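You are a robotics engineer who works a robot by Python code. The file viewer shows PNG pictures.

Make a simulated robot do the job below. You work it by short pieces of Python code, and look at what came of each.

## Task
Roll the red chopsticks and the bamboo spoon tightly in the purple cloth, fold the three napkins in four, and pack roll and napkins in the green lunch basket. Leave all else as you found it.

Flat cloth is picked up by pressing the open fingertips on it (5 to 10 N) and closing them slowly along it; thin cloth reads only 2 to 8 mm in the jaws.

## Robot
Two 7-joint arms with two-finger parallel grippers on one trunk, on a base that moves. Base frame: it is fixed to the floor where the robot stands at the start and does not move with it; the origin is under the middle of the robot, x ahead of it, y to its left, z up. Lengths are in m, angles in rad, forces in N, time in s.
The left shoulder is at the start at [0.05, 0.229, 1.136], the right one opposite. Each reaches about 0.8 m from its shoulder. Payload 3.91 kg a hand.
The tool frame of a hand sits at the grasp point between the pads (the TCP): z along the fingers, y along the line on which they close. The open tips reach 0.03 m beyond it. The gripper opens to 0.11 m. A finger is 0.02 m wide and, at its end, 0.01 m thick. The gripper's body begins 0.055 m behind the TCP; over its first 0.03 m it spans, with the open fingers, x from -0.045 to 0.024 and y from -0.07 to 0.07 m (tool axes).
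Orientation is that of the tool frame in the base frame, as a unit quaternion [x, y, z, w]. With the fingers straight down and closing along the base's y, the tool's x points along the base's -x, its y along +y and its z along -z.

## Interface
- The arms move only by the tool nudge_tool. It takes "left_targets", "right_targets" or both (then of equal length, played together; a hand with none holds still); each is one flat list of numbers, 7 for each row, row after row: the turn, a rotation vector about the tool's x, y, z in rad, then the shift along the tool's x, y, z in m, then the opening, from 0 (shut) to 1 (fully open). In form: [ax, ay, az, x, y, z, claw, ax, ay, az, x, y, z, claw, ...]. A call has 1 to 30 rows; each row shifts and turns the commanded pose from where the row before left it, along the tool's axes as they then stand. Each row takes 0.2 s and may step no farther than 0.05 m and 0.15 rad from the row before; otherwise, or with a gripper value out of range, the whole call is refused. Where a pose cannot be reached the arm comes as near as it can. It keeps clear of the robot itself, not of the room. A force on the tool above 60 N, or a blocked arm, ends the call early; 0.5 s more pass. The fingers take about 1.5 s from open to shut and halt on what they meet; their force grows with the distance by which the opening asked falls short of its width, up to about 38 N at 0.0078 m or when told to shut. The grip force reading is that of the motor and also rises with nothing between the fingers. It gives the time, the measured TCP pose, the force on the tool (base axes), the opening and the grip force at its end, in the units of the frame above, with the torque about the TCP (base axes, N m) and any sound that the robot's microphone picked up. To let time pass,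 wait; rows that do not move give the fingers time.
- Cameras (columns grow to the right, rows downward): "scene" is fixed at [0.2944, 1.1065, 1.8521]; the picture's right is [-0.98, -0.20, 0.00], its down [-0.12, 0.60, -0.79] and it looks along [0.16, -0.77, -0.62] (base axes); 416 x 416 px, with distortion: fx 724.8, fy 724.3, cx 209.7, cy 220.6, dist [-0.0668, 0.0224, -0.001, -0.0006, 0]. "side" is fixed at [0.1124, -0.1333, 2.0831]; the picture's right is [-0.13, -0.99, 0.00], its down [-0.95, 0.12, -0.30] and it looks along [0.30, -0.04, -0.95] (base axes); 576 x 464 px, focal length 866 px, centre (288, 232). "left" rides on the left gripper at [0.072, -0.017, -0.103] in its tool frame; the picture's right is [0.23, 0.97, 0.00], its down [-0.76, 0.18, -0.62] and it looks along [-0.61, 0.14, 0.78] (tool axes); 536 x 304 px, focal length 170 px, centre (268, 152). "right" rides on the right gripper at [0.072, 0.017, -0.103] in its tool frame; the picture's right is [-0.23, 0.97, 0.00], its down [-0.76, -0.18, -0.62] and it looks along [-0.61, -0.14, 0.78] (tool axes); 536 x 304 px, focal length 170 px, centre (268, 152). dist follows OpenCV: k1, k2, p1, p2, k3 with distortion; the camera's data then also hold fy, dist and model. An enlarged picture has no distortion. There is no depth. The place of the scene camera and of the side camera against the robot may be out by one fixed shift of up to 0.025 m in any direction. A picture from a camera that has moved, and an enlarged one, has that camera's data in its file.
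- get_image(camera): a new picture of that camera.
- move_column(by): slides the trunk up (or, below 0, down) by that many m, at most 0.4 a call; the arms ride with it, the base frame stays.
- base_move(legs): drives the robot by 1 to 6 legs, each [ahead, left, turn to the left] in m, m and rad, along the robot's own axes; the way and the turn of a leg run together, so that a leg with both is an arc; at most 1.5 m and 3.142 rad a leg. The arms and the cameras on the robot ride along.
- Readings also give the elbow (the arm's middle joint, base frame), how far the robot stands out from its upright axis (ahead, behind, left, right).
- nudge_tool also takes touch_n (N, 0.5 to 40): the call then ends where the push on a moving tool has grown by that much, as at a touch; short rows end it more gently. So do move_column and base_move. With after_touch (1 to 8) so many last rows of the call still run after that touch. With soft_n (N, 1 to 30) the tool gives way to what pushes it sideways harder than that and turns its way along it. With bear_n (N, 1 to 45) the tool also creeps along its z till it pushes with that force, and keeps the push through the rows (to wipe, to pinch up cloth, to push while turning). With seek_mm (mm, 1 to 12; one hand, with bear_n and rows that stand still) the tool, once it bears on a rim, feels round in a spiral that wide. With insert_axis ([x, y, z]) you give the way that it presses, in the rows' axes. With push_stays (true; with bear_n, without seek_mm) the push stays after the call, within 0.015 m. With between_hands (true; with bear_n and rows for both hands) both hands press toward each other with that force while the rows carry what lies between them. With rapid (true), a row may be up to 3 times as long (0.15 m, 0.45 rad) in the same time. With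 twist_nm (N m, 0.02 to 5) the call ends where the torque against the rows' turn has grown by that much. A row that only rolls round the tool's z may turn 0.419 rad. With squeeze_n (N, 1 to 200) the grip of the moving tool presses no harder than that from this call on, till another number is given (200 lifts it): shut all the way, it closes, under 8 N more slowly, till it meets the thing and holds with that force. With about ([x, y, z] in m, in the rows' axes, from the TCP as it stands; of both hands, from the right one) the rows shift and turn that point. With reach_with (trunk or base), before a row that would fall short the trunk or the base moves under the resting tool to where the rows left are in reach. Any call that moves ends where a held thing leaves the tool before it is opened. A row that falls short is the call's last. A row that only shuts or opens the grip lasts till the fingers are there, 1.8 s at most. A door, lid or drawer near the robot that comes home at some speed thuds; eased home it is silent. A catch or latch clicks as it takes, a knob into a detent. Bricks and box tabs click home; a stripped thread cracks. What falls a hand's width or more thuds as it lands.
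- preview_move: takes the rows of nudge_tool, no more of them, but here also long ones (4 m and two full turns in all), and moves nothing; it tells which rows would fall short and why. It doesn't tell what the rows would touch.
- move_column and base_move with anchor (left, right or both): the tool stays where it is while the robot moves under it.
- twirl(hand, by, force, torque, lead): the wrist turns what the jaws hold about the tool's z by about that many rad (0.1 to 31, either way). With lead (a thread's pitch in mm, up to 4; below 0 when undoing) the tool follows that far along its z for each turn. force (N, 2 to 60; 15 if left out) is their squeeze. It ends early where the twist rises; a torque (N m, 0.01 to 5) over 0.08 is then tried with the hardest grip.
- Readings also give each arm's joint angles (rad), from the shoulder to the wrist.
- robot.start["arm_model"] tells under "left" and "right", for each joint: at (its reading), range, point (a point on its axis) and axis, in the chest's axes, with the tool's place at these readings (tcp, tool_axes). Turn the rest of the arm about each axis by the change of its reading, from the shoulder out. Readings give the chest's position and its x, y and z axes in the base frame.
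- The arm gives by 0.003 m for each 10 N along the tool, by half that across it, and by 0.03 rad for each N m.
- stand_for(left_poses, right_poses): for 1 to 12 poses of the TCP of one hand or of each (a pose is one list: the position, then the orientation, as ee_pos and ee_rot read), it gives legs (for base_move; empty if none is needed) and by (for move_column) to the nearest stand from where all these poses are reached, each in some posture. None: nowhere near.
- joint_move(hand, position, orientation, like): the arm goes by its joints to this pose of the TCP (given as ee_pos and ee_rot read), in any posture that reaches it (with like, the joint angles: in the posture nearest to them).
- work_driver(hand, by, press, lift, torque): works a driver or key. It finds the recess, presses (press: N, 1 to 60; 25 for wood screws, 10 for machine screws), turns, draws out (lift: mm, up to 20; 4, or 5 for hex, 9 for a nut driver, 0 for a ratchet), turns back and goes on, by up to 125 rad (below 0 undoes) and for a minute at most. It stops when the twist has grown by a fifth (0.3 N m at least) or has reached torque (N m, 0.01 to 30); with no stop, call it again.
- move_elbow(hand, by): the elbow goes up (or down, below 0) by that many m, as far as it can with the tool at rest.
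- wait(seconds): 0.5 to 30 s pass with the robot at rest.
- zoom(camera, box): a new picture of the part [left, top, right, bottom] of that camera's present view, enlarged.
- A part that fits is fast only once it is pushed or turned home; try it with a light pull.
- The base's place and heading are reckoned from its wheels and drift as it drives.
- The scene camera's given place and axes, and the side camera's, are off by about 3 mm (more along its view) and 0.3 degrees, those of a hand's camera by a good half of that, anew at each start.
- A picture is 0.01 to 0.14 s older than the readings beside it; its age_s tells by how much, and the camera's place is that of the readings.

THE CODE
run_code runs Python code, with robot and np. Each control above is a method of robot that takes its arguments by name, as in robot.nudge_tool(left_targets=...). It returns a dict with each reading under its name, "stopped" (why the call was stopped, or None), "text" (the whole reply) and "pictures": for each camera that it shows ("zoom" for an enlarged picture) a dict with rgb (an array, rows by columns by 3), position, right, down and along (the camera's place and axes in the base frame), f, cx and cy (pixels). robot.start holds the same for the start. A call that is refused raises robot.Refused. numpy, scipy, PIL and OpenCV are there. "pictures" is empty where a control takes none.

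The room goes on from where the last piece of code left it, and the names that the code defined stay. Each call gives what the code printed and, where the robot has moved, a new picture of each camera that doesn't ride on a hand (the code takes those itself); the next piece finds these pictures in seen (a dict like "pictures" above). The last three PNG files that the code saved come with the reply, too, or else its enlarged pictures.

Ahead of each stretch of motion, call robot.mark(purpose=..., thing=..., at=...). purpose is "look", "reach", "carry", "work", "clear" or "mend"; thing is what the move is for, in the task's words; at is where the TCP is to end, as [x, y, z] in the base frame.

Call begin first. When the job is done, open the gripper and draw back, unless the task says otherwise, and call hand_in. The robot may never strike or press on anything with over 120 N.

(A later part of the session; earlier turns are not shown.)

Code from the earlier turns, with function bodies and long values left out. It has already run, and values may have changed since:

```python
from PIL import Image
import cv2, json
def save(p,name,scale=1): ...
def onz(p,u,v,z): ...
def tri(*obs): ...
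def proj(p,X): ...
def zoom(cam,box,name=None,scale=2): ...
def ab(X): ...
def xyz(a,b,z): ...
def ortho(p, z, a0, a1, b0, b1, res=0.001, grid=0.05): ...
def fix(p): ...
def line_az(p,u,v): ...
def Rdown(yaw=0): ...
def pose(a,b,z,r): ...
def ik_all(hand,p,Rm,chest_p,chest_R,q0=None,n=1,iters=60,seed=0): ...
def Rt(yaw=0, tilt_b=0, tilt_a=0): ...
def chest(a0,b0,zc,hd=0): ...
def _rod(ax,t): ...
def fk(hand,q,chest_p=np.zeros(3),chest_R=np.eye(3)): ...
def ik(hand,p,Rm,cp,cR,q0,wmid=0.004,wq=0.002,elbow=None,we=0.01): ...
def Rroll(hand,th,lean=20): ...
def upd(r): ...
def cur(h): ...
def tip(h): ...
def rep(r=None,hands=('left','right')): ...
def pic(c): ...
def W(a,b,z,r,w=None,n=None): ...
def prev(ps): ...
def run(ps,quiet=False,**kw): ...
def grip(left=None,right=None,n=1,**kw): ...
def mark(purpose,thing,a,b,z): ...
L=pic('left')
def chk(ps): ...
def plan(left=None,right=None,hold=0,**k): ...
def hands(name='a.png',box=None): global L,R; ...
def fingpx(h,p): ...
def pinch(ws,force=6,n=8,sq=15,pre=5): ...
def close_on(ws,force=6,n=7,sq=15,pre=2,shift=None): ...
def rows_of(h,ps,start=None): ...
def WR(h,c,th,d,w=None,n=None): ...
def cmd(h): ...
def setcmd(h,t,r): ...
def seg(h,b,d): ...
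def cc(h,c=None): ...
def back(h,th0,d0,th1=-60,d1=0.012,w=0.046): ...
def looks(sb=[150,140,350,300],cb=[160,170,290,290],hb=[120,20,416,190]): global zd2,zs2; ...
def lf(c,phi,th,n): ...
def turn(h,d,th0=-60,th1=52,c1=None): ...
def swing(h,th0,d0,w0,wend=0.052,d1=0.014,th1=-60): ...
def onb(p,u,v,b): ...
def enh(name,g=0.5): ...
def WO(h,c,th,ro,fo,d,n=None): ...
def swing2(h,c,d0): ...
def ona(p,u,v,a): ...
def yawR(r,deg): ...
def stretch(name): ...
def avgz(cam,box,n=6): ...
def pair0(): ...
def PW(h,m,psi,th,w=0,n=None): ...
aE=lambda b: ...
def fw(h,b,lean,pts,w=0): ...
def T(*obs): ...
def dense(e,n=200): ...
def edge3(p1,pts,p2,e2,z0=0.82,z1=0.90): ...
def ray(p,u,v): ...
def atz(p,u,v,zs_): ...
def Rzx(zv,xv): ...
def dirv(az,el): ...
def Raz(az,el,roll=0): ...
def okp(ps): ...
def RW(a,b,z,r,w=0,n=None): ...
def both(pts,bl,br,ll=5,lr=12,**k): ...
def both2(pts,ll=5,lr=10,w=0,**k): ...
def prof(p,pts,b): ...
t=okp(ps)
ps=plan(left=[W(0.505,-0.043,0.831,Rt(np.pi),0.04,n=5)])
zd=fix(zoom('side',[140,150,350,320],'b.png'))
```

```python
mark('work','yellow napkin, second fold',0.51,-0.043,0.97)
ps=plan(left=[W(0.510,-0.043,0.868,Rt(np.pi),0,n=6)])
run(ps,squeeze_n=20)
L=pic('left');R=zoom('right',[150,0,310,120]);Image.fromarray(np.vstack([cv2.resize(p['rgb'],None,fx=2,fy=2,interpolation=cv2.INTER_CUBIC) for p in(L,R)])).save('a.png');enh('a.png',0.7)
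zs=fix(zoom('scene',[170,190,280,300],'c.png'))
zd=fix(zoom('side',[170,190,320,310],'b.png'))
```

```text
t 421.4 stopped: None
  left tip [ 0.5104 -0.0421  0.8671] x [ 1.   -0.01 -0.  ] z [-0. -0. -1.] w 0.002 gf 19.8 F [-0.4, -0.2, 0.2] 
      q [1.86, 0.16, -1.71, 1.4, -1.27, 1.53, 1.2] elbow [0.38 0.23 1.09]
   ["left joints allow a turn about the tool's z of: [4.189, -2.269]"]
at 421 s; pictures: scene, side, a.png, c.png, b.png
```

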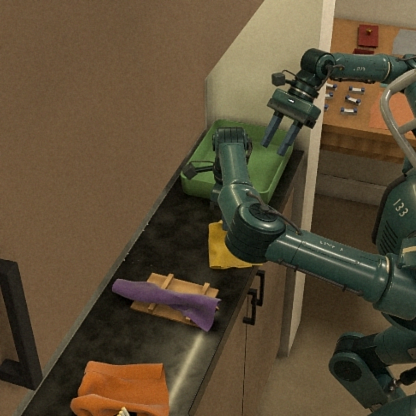

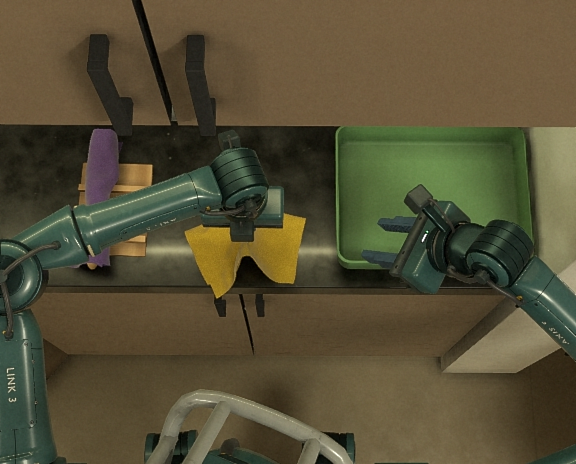

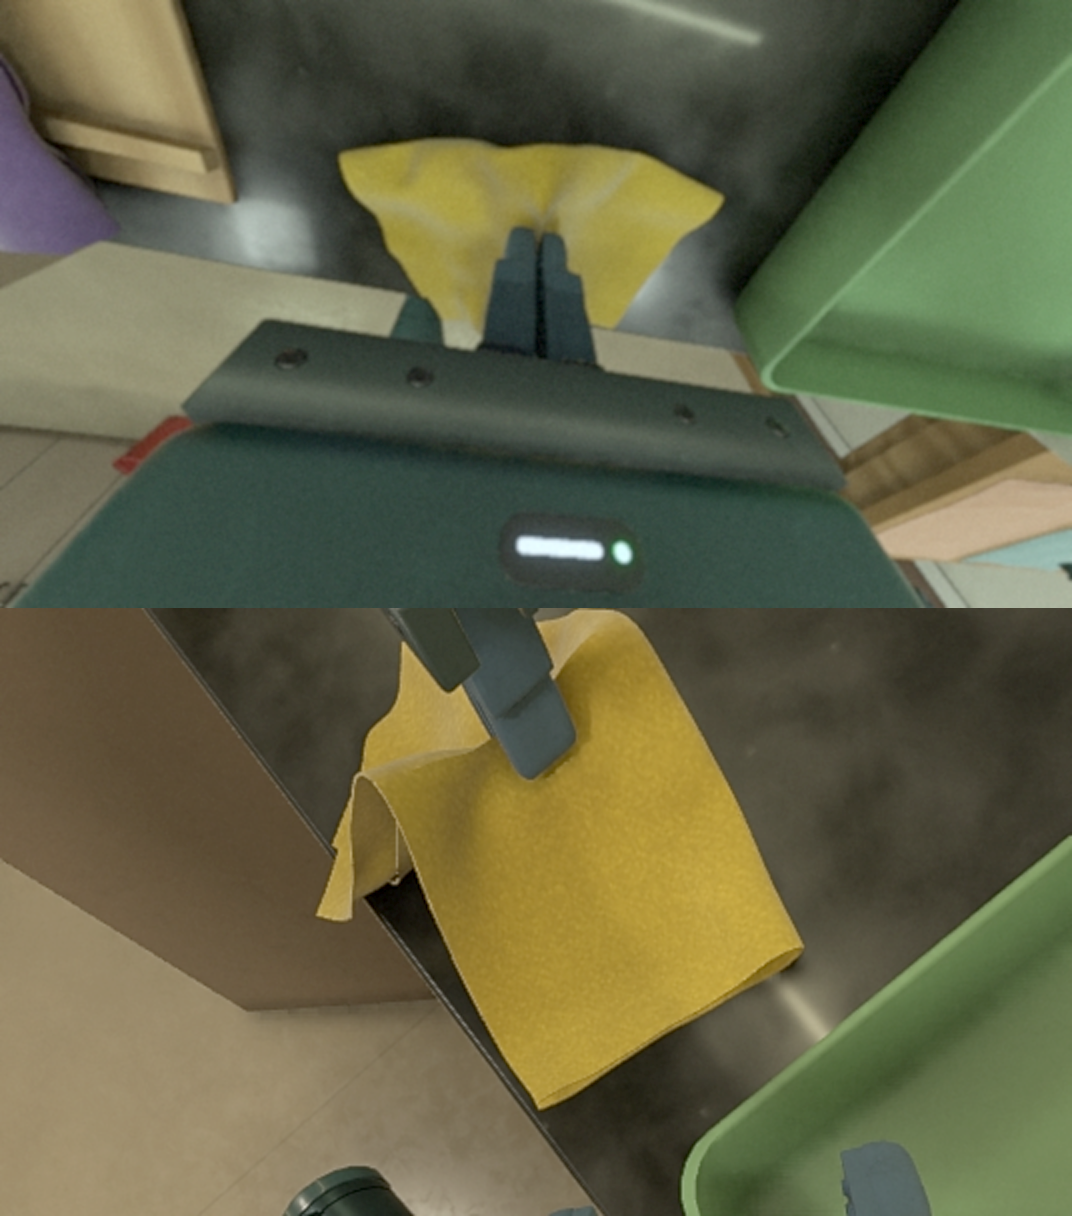

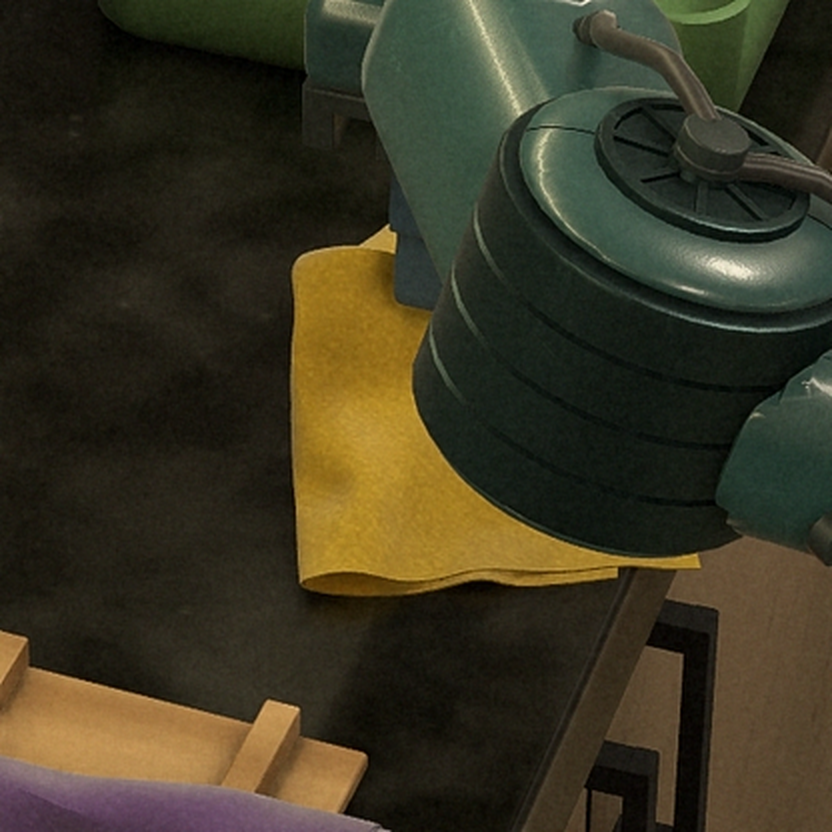

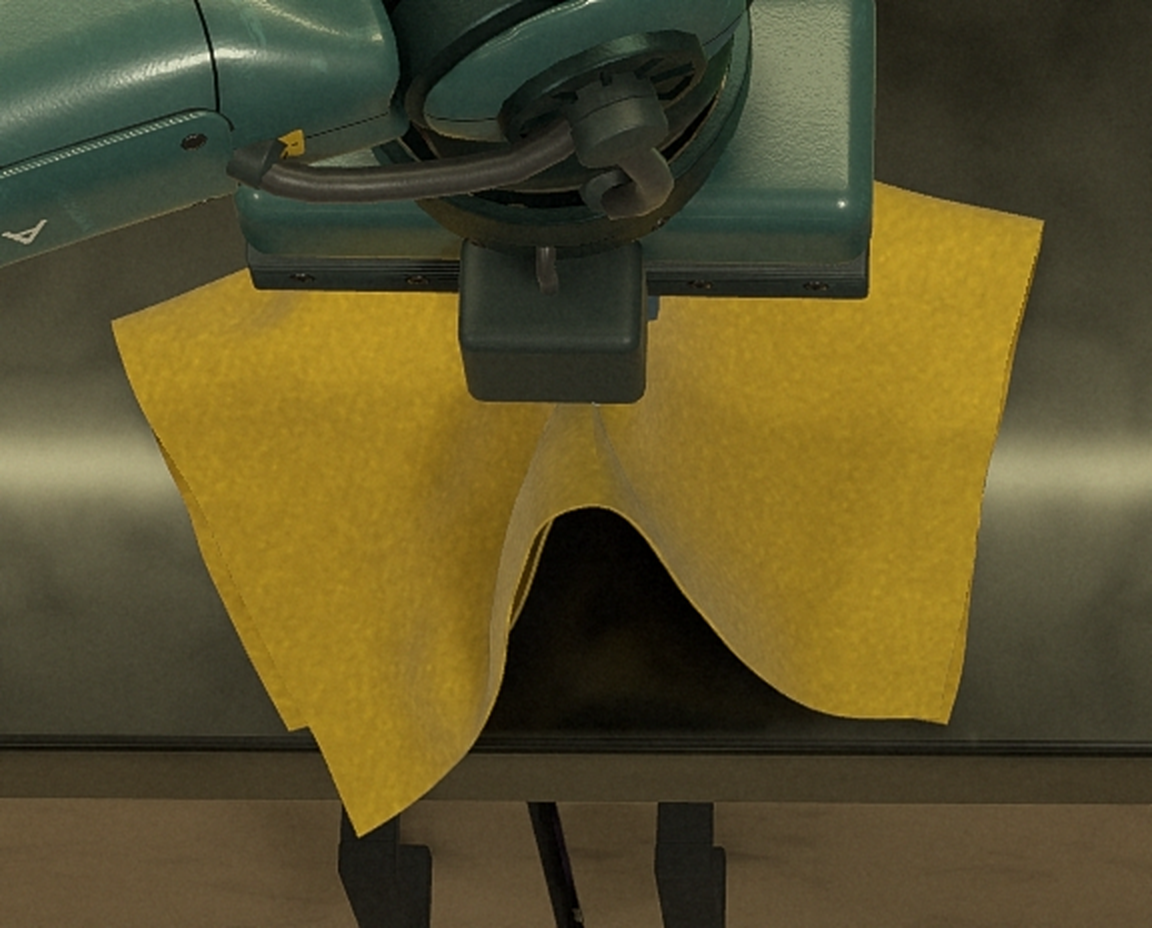

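```python
ps=plan(left=[W(0.52,-0.04,0.965,Rt(np.pi),0,n=7)])
run(ps,squeeze_n=20);upd(robot.wait(seconds=0.5))
L=zoom('left',[168,30,368,190]);R=pic('right');Image.fromarray(np.vstack([cv2.resize(p['rgb'],None,fx=2,fy=2,interpolation=cv2.INTER_CUBIC) for p in(L,R)])).save('a.png');enh('a.png',0.7)
zs=fix(zoom('scene',[170,160,280,270],'c.png'))
zd=fix(zoom('side',[170,170,320,290],'b.png'))
```

```text
t 423.5 stopped: None
  left tip [ 0.5203 -0.0404  0.9647] x [ 1.  0. -0.] z [-0. -0. -1.] w 0.002 gf 19.3 F [-0.7, -0.1, 0.1] 
      q [1.99, 0.11, -1.62, 1.2, -1.17, 1.72, 1.1] elbow [0.37 0.21 1.13]
   ["left joints allow a turn about the tool's z of: [4.014, -2.269]"]
at 424 s; pictures: scene, side, a.png, c.png, b.png
```

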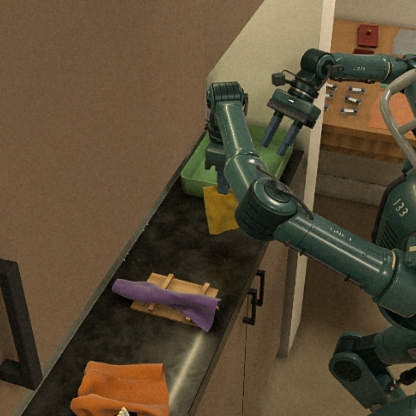

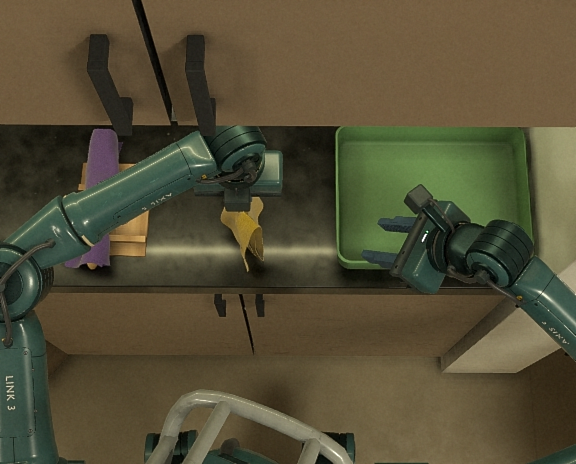

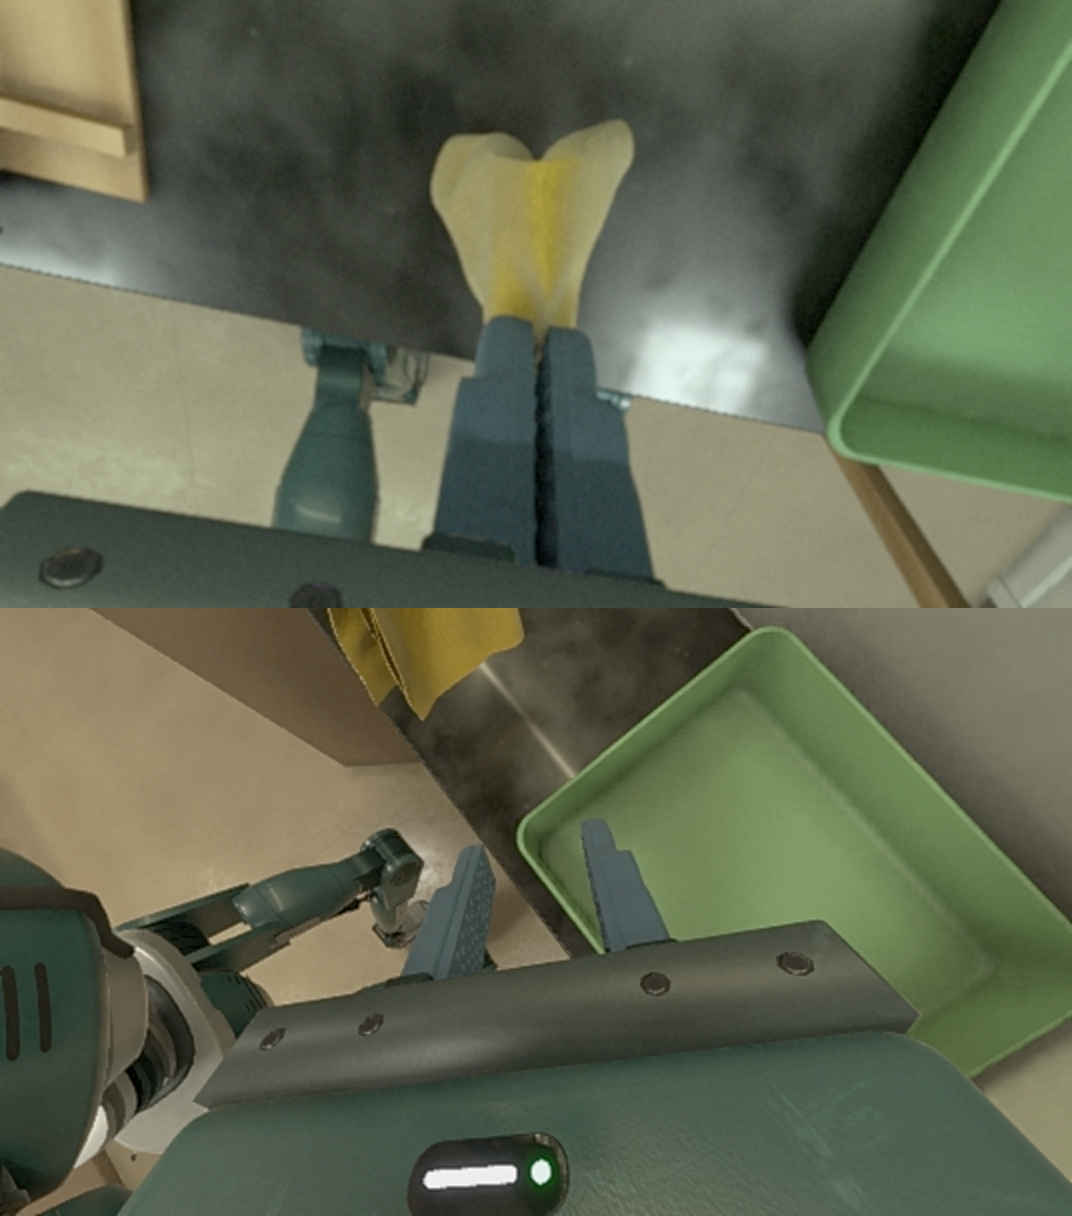

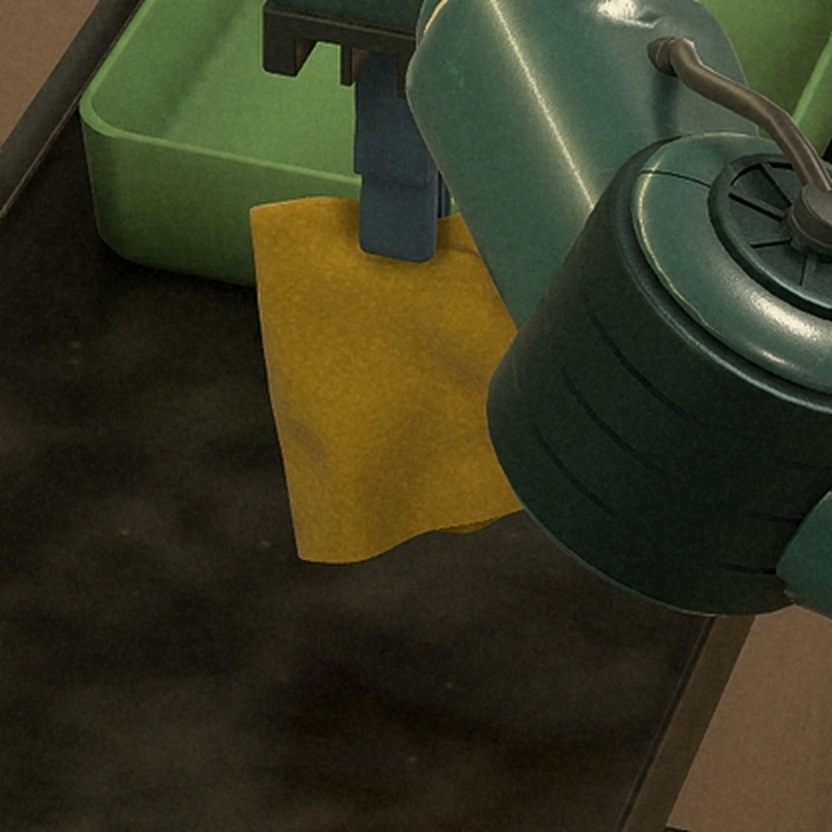

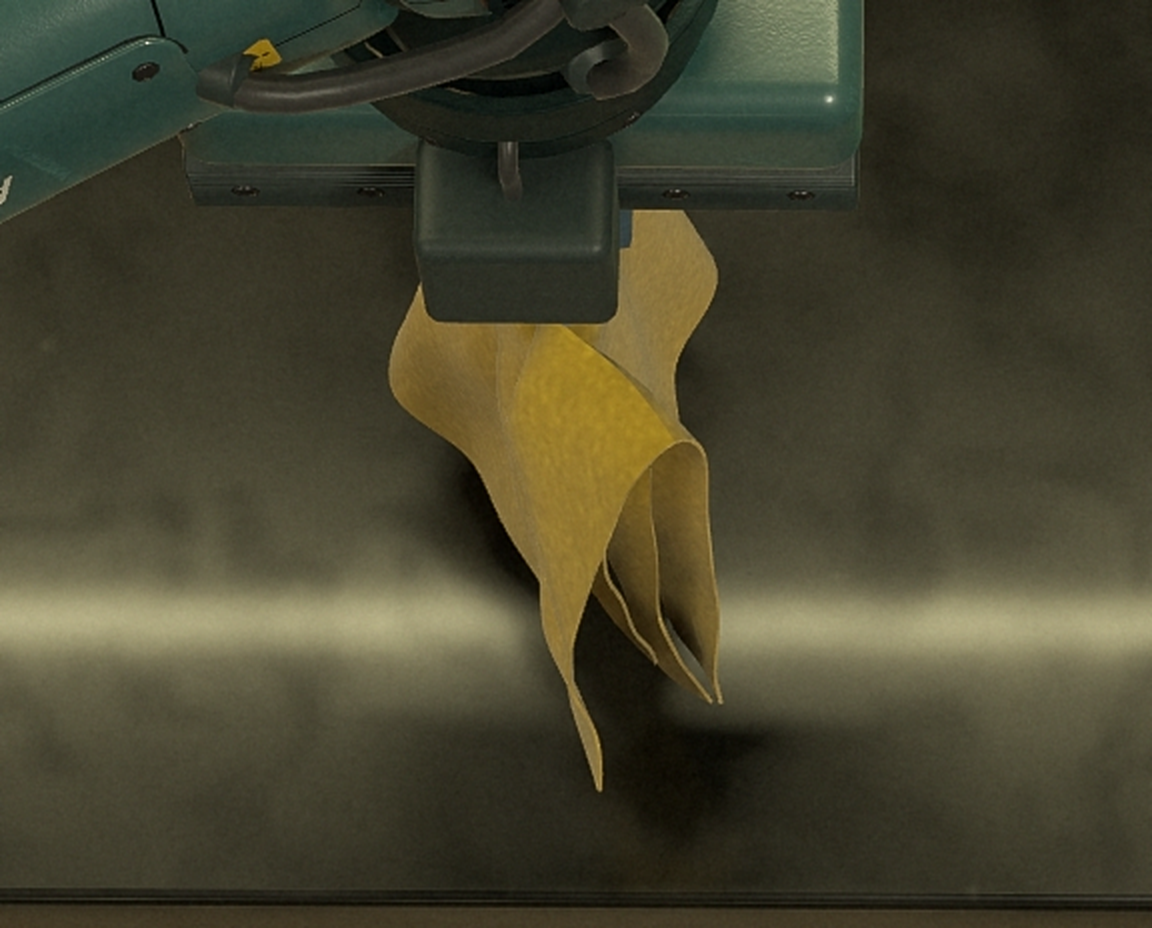

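```python
zs=fix(zoom('scene',[60,260,240,416],'c.png'));enh('c.png',0.7)
im=ortho(zs,0.83,0.40,0.72,0.10,0.52,res=0.0005)
Image.fromarray(im).save('b.png');enh('b.png',0.7)
```

```text
at 424 s; pictures: c.png, b.png
```

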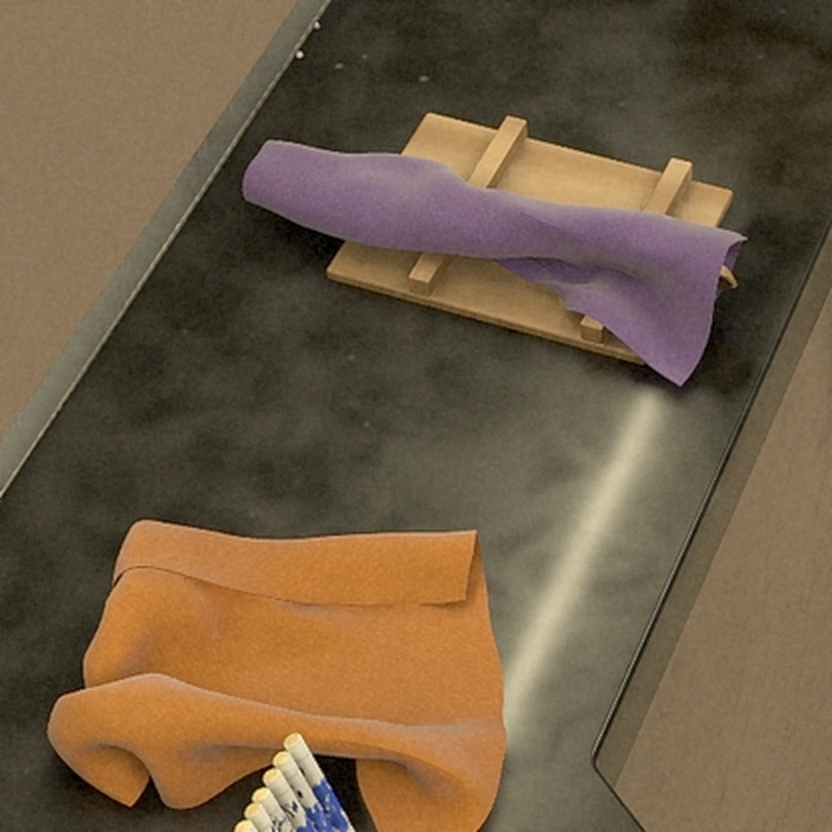

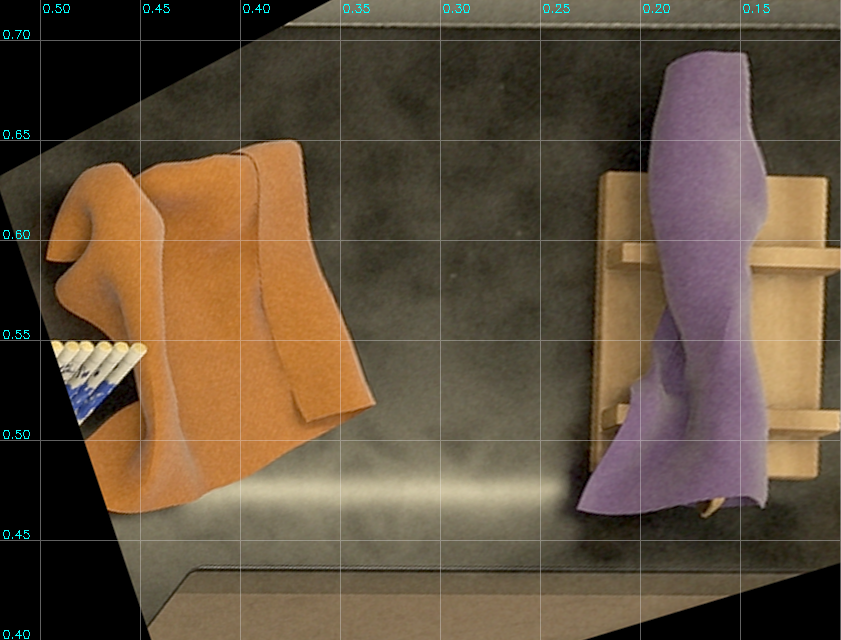

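```python
mark('carry','yellow napkin, folded, to the counter edge beside the roll',0.41,0.285,0.86)
ps=plan(left=[W(0.53,0.04,0.995,yawR(Rroll('left',-8,0),62),0),W(0.535,0.19,0.995,yawR(Rroll('left',-30,0),22),0),W(0.535,0.275,0.965,Rroll('left',-50,0),0),W(0.525,0.285,0.925,Rroll('left',-55,0),0,n=4)])
t=okp(ps);print(t)
ps2=plan(left=[W(0.53,0.04,0.995,yawR(Rroll('left',-8,0),62),0),W(0.535,0.19,0.995,yawR(Rroll('left',-30,0),22),0),W(0.535,0.275,0.965,Rroll('left',-50,0),0),W(0.525,0.285,0.925,Rroll('left',-55,0),0,n=4),W(0.48,0.285,0.885,Rroll('left',-50,0),0,n=2),W(0.437,0.285,0.835,Rroll('left',-45,0),0,n=3),W(0.42,0.285,0.85,Rroll('left',-40,0),0,n=1)])
print(len(ps2['left']),okp(ps2))
```

```text
every row is in reach
26 left hand would fall short: row 23, 24, 25 (row 23: joint 4 at its end (1 is at the shoulder); short by 0.013 m and 0.017 rad; the last pose is in reach with the trunk moved by -0.1 m; with reach_with the robot looks for a place from which the rows are in reach)
at 424 s; pictures: scene, side
```

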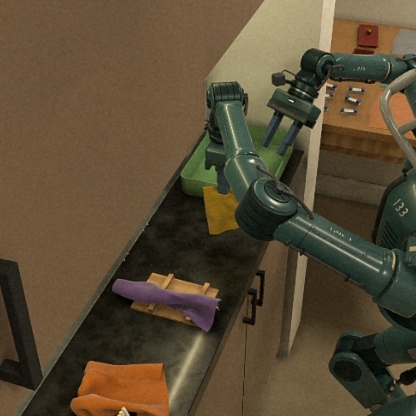

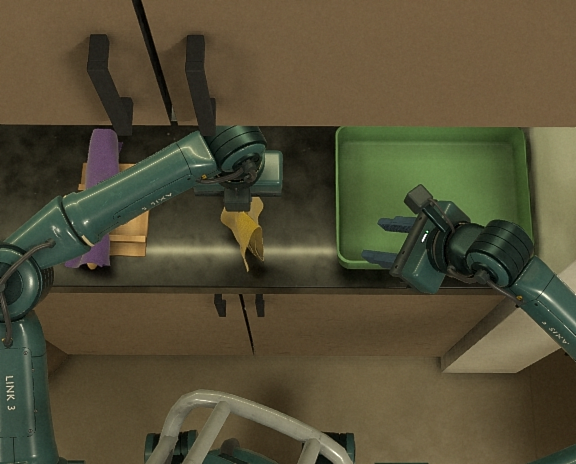

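```python
mark('carry','yellow napkin, folded, to the counter edge beside the roll',0.41,0.285,0.86)
r=upd(robot.base_move(legs=[[-0.07,0,0]]));rep(r)
print(r['text'][-600:])
wp=[W(0.49,0.04,0.995,yawR(Rroll('left',-8,0),62),0),W(0.53,0.19,0.995,yawR(Rroll('left',-30,0),22),0),W(0.535,0.275,0.965,Rroll('left',-52,0),0),W(0.525,0.285,0.925,Rroll('left',-58,0),0,n=4)]
ps2=plan(left=wp+[W(0.48,0.285,0.885,Rroll('left',-58,0),0,n=2),W(0.435,0.285,0.835,Rroll('left',-55,0),0,n=3),W(0.415,0.285,0.845,Rroll('left',-45,0),0,n=1)])
print(len(ps2['left']),okp(ps2))
```

```text
t 425.4 stopped: None
  left tip [ 0.4504 -0.0405  0.9644] x [1. 0. 0.] z [ 0.  0. -1.] w 0.002 gf 18.7 F [-0.7, -0.2, 0.0] 
      q [1.99, 0.12, -1.62, 1.21, -1.18, 1.72, 1.11] elbow [0.3  0.21 1.13]
  right tip [ 0.4031 -0.2211  0.9613] x [0.36 0.67 0.65] z [ 0.3   0.57 -0.76] w 0.0396 gf 0.2 F [0.2, 0.3, -0.4] 
      q [1.86, 1.26, -1.48, 2.05, -1.14, 1.17, -0.25] elbow [ 0.13 -0.55  1.04]
eft_elbow: [0.3259, 0.175, 1.1331]
right_ee_pos: [0.3607, -0.2863, 0.9842]
right_ee_rot: [0.834, 0.432, 0.306, -0.159]
right_wrist_force: [0.2, 0.3, -0.4]
right_torque: [-0.02, 0.01, 0.01]
right_grip_width: 0.0396
right_grasp_force: 0.2
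right_joint angles: [1.859, 1.257, -1.477, 2.053, -1.145, 1.169, -0.251]
right_elbow: [0.061, -0.5602, 1.0413]
trunk travel left (down, up): [-0.227, 0.276]
robot x, y, heading: [-0.038, -0.027, -0.125]
stands out: [0.58, 0.3, 0.31, 0.58]
chest position: [-0.0346, -0.0267, 1.0064]
chest axes: [[0.9925, -0.122, 0.0002], [0.122, 0.9925, 0.0], [-0.0002, 0.0, 1.0]]
26 every row is in reach
at 426 s; pictures: scene, side
```

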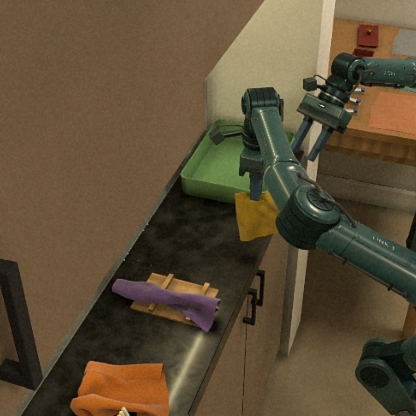

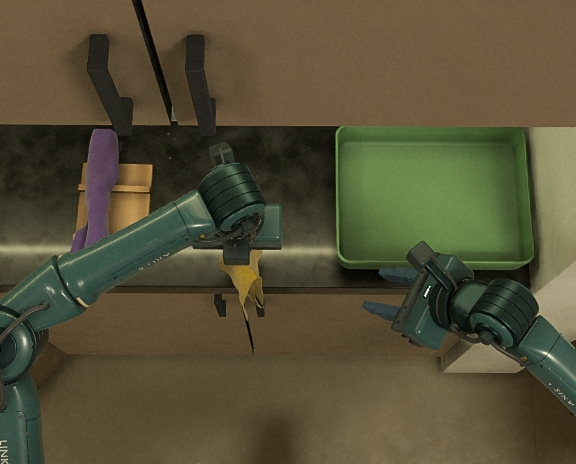

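```python
ps=plan(left=wp)
run(ps,squeeze_n=20)
L=pic('left');save(L,'a.png',2);enh('a.png',0.7)
zs=fix(zoom('scene',[120,260,260,400],'c.png'));enh('c.png',0.7)
zd=fix(zoom('side',[0,170,130,300],'b.png'))
```

```text
t 429.8 stopped: None
  left tip [0.5243 0.2853 0.9249] x [ 0. -1.  0.] z [ 0.85  0.   -0.53] w 0.002 gf 19.1 F [-0.3, -2.6, -1.8] 
      q [1.91, 1.28, -1.83, 2.12, -2.31, 0.96, -0.47] elbow [0.12 0.49 1.04]
   ["left joints allow a turn about the tool's z of: [2.793, -3.491]"]
at 430 s; pictures: scene, side, a.png, c.png, b.png
```

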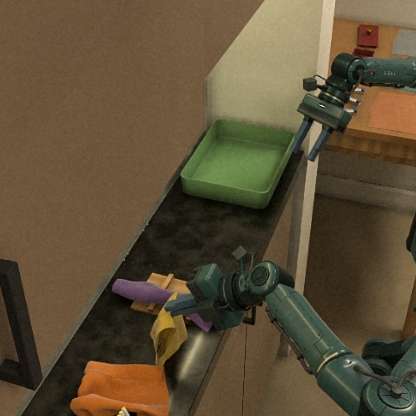

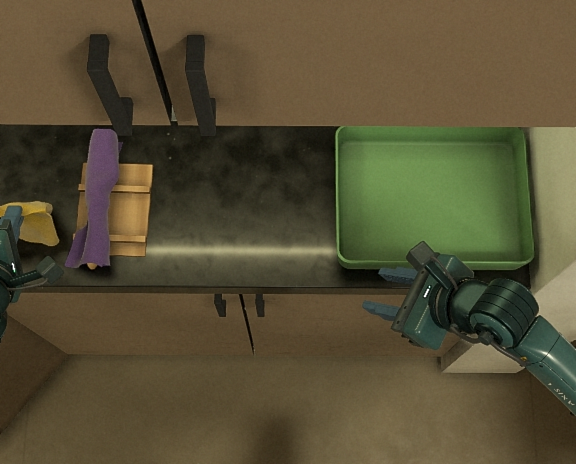

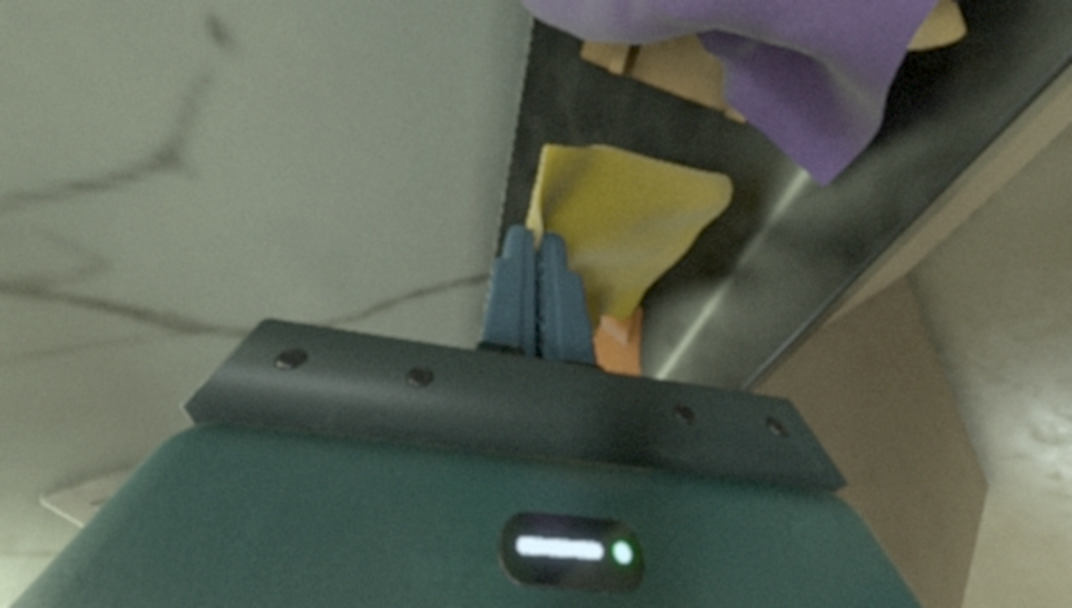

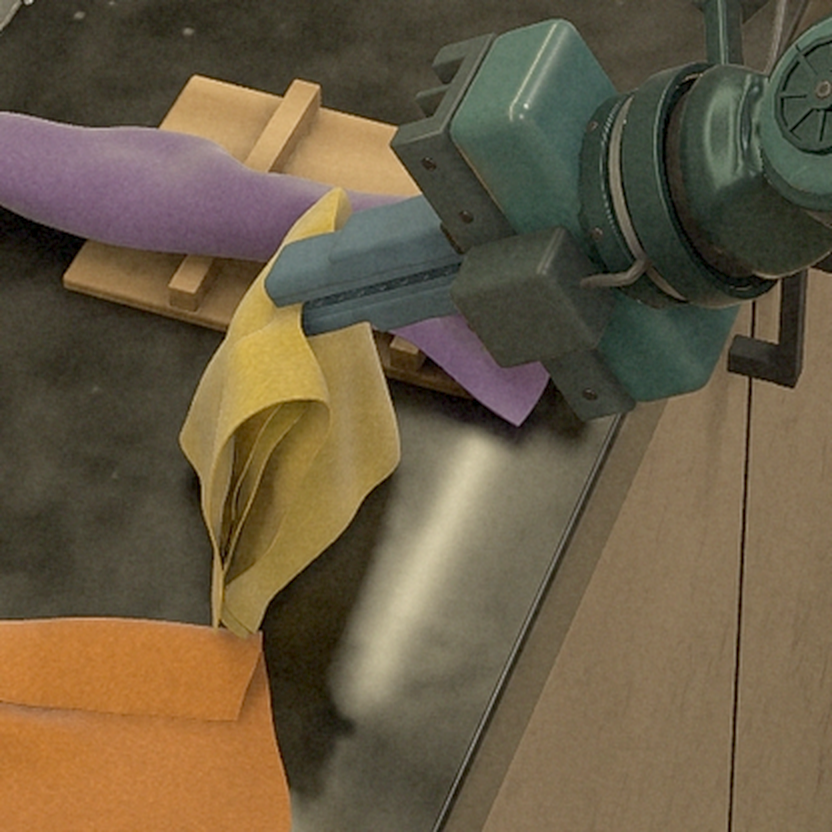

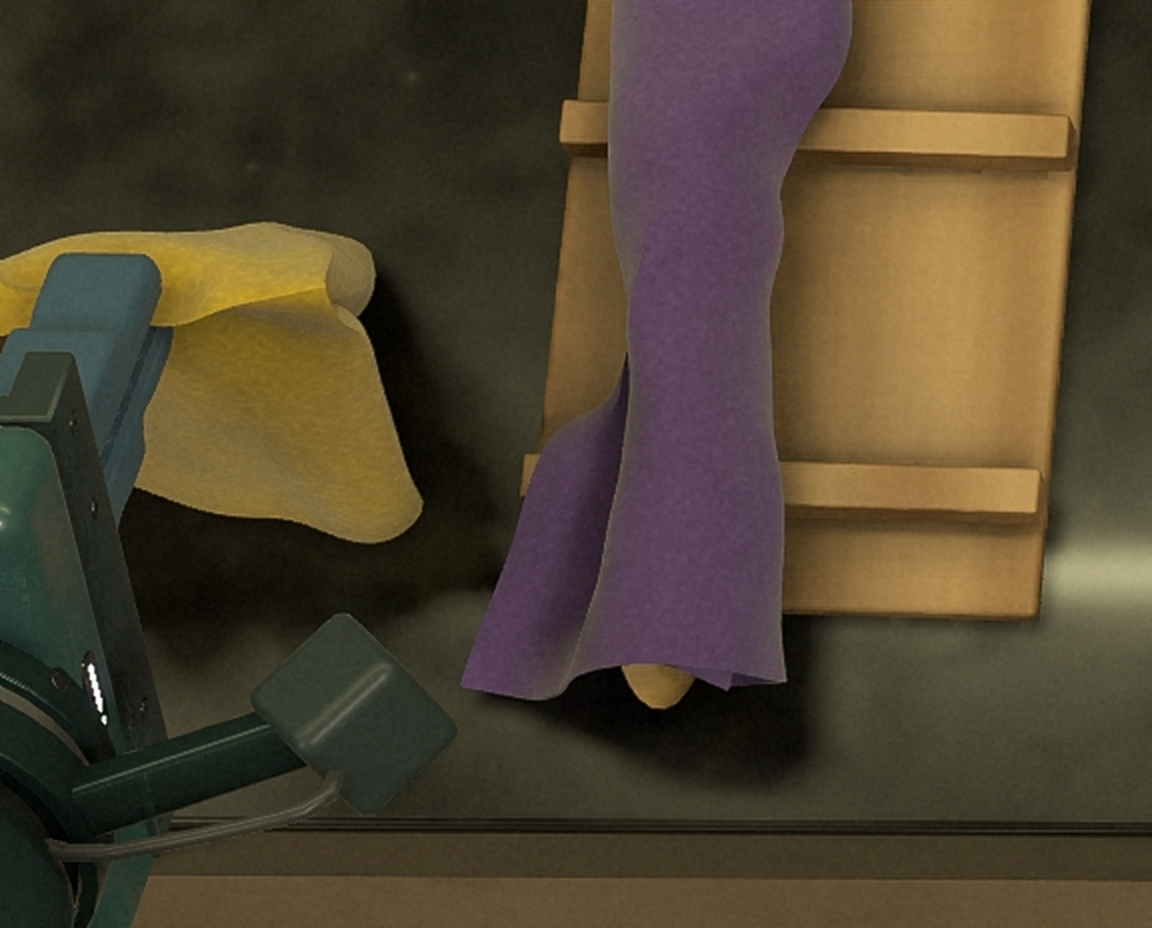

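```python
print('lead',T((zd,420,505),(zs,400,455)),T((zd,405,533),(L,731,188)),T((zs,400,460),(L,731,188)))
print('trail',T((zd,300,226),(zs,180,440)))
print('tube top',T((zd,328,285),(zs,343,190)),T((zs,343,190),(L,545,145)))
print('open corners',atz(zs,220,628,[0.83,0.84,0.85]),atz(zs,250,635,[0.83,0.84,0.85]))
```

```text
lead [0.5051 0.2471 0.8207] [0.4969 0.2452 0.8447] [0.503  0.2511 0.824 ]
trail [0.5676 0.2749 0.8327]
tube top [0.5218 0.2399 0.927 ] [0.5205 0.2432 0.9332]
open corners [array([0.5258, 0.3423, 0.83  ]), array([0.5221, 0.3501, 0.84  ]), array([0.5185, 0.358 , 0.85  ])] [array([0.5159, 0.3419, 0.83  ]), array([0.5123, 0.3498, 0.84  ]), array([0.5088, 0.3576, 0.85  ])]
at 430 s; pictures: none, as the robot has not moved
```

```python
ps=plan(left=[W(0.485,0.283,0.918,Rroll('left',-58,0),0,n=4),W(0.452,0.283,0.900,Rroll('left',-58,0),0,n=4)])
run(ps,squeeze_n=20)
L=pic('left');save(L,'a.png',2);enh('a.png',0.7)
zs=fix(zoom('scene',[130,270,270,410],'c.png'));enh('c.png',0.7)
zd=fix(zoom('side',[0,190,130,320],'b.png'))
```

```text
t 432.3 stopped: None
  left tip [0.4519 0.2831 0.8995] x [ 0. -1. -0.] z [ 0.85  0.   -0.53] w 0.002 gf 18.8 F [-0.4, -2.7, -1.8] 
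      q [1.85, 1.48, -1.83, 2.39, -2.44, 1.02, -0.39] elbow [0.06 0.51 1.02]
   ["left joints allow a turn about the tool's z of: [2.618, -3.316]"]
at 432 s; pictures: scene, side, a.png, c.png, b.png
```

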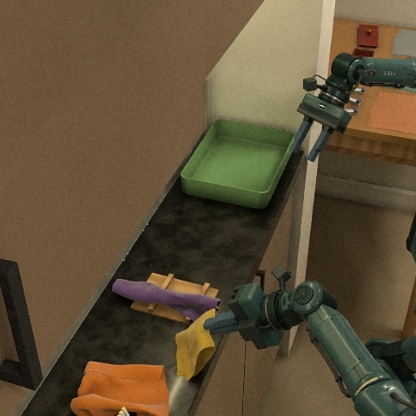

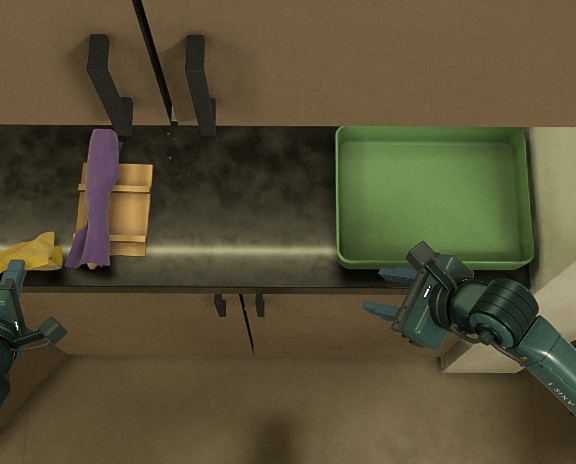

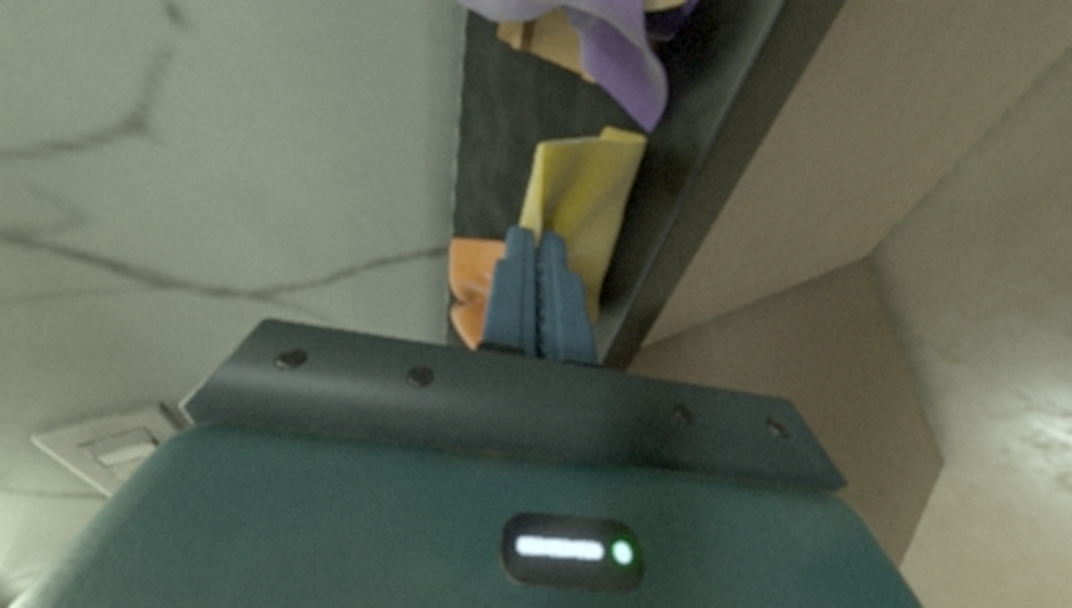

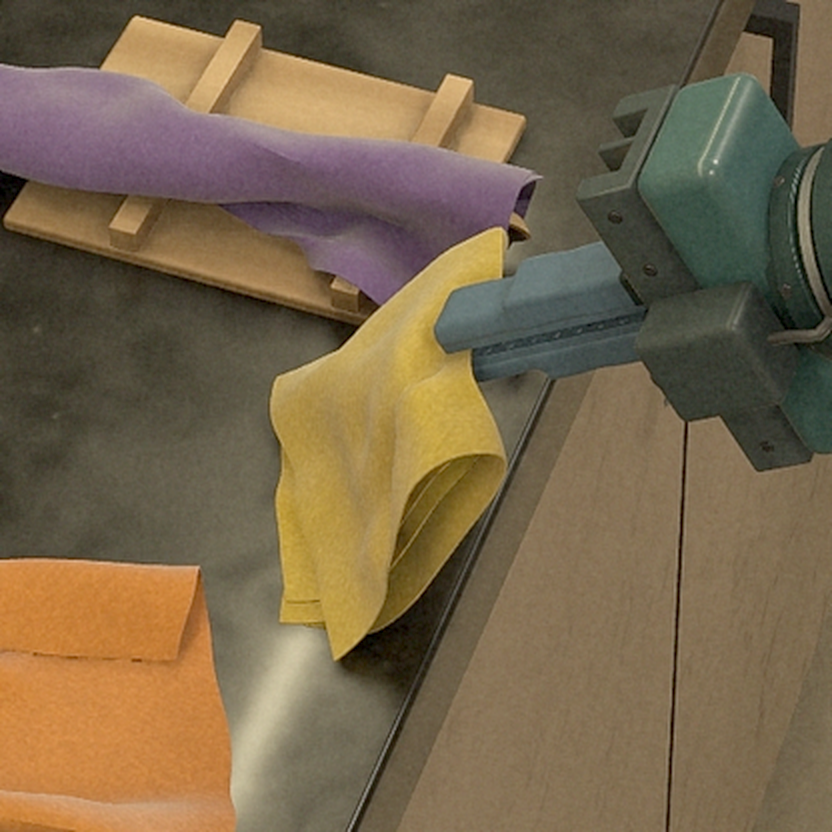

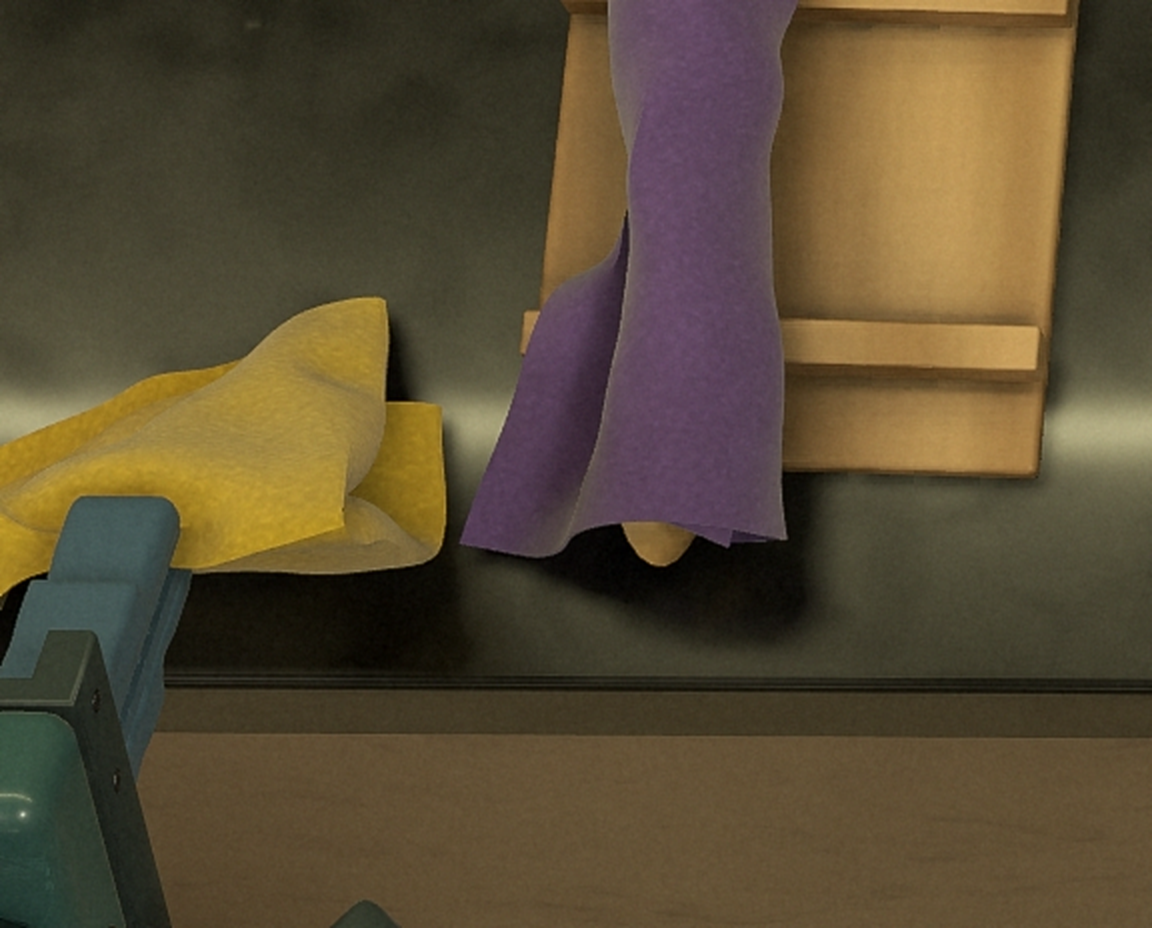

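```python
ps=plan(left=[W(0.422,0.285,0.872,Rroll('left',-53,0),0,n=3),W(0.403,0.288,0.842,Rroll('left',-50,0),0,n=4),W(0.405,0.288,0.836,Rroll('left',-52,0),0,n=2),W(0.434,0.288,0.835,Rroll('left',-58,0),0,n=5)])
t=okp(ps);print(t)
if 'every row is in reach' in t:
    run(ps,squeeze_n=20)
    L=pic('left');save(L,'a.png',2);enh('a.png',0.7)
    zs=fix(zoom('scene',[130,280,260,410],'c.png'));enh('c.png',0.7)
    zd=fix(zoom('side',[0,200,130,330],'b.png'))
```

```text
every row is in reach
t 435.9 stopped: None
  left tip [0.4344 0.2868 0.8343] x [ 0. -1.  0.] z [ 0.85  0.   -0.53] w 0.002 gf 19.0 F [-0.7, -2.7, -1.8] 
      q [1.68, 1.52, -1.92, 2.42, -2.74, 0.92, -0.23] elbow [0.05 0.51 1.  ]
   ["left joints allow a turn about the tool's z of: [2.793, -3.142]"]
at 436 s; pictures: scene, side, a.png, c.png, b.png
```

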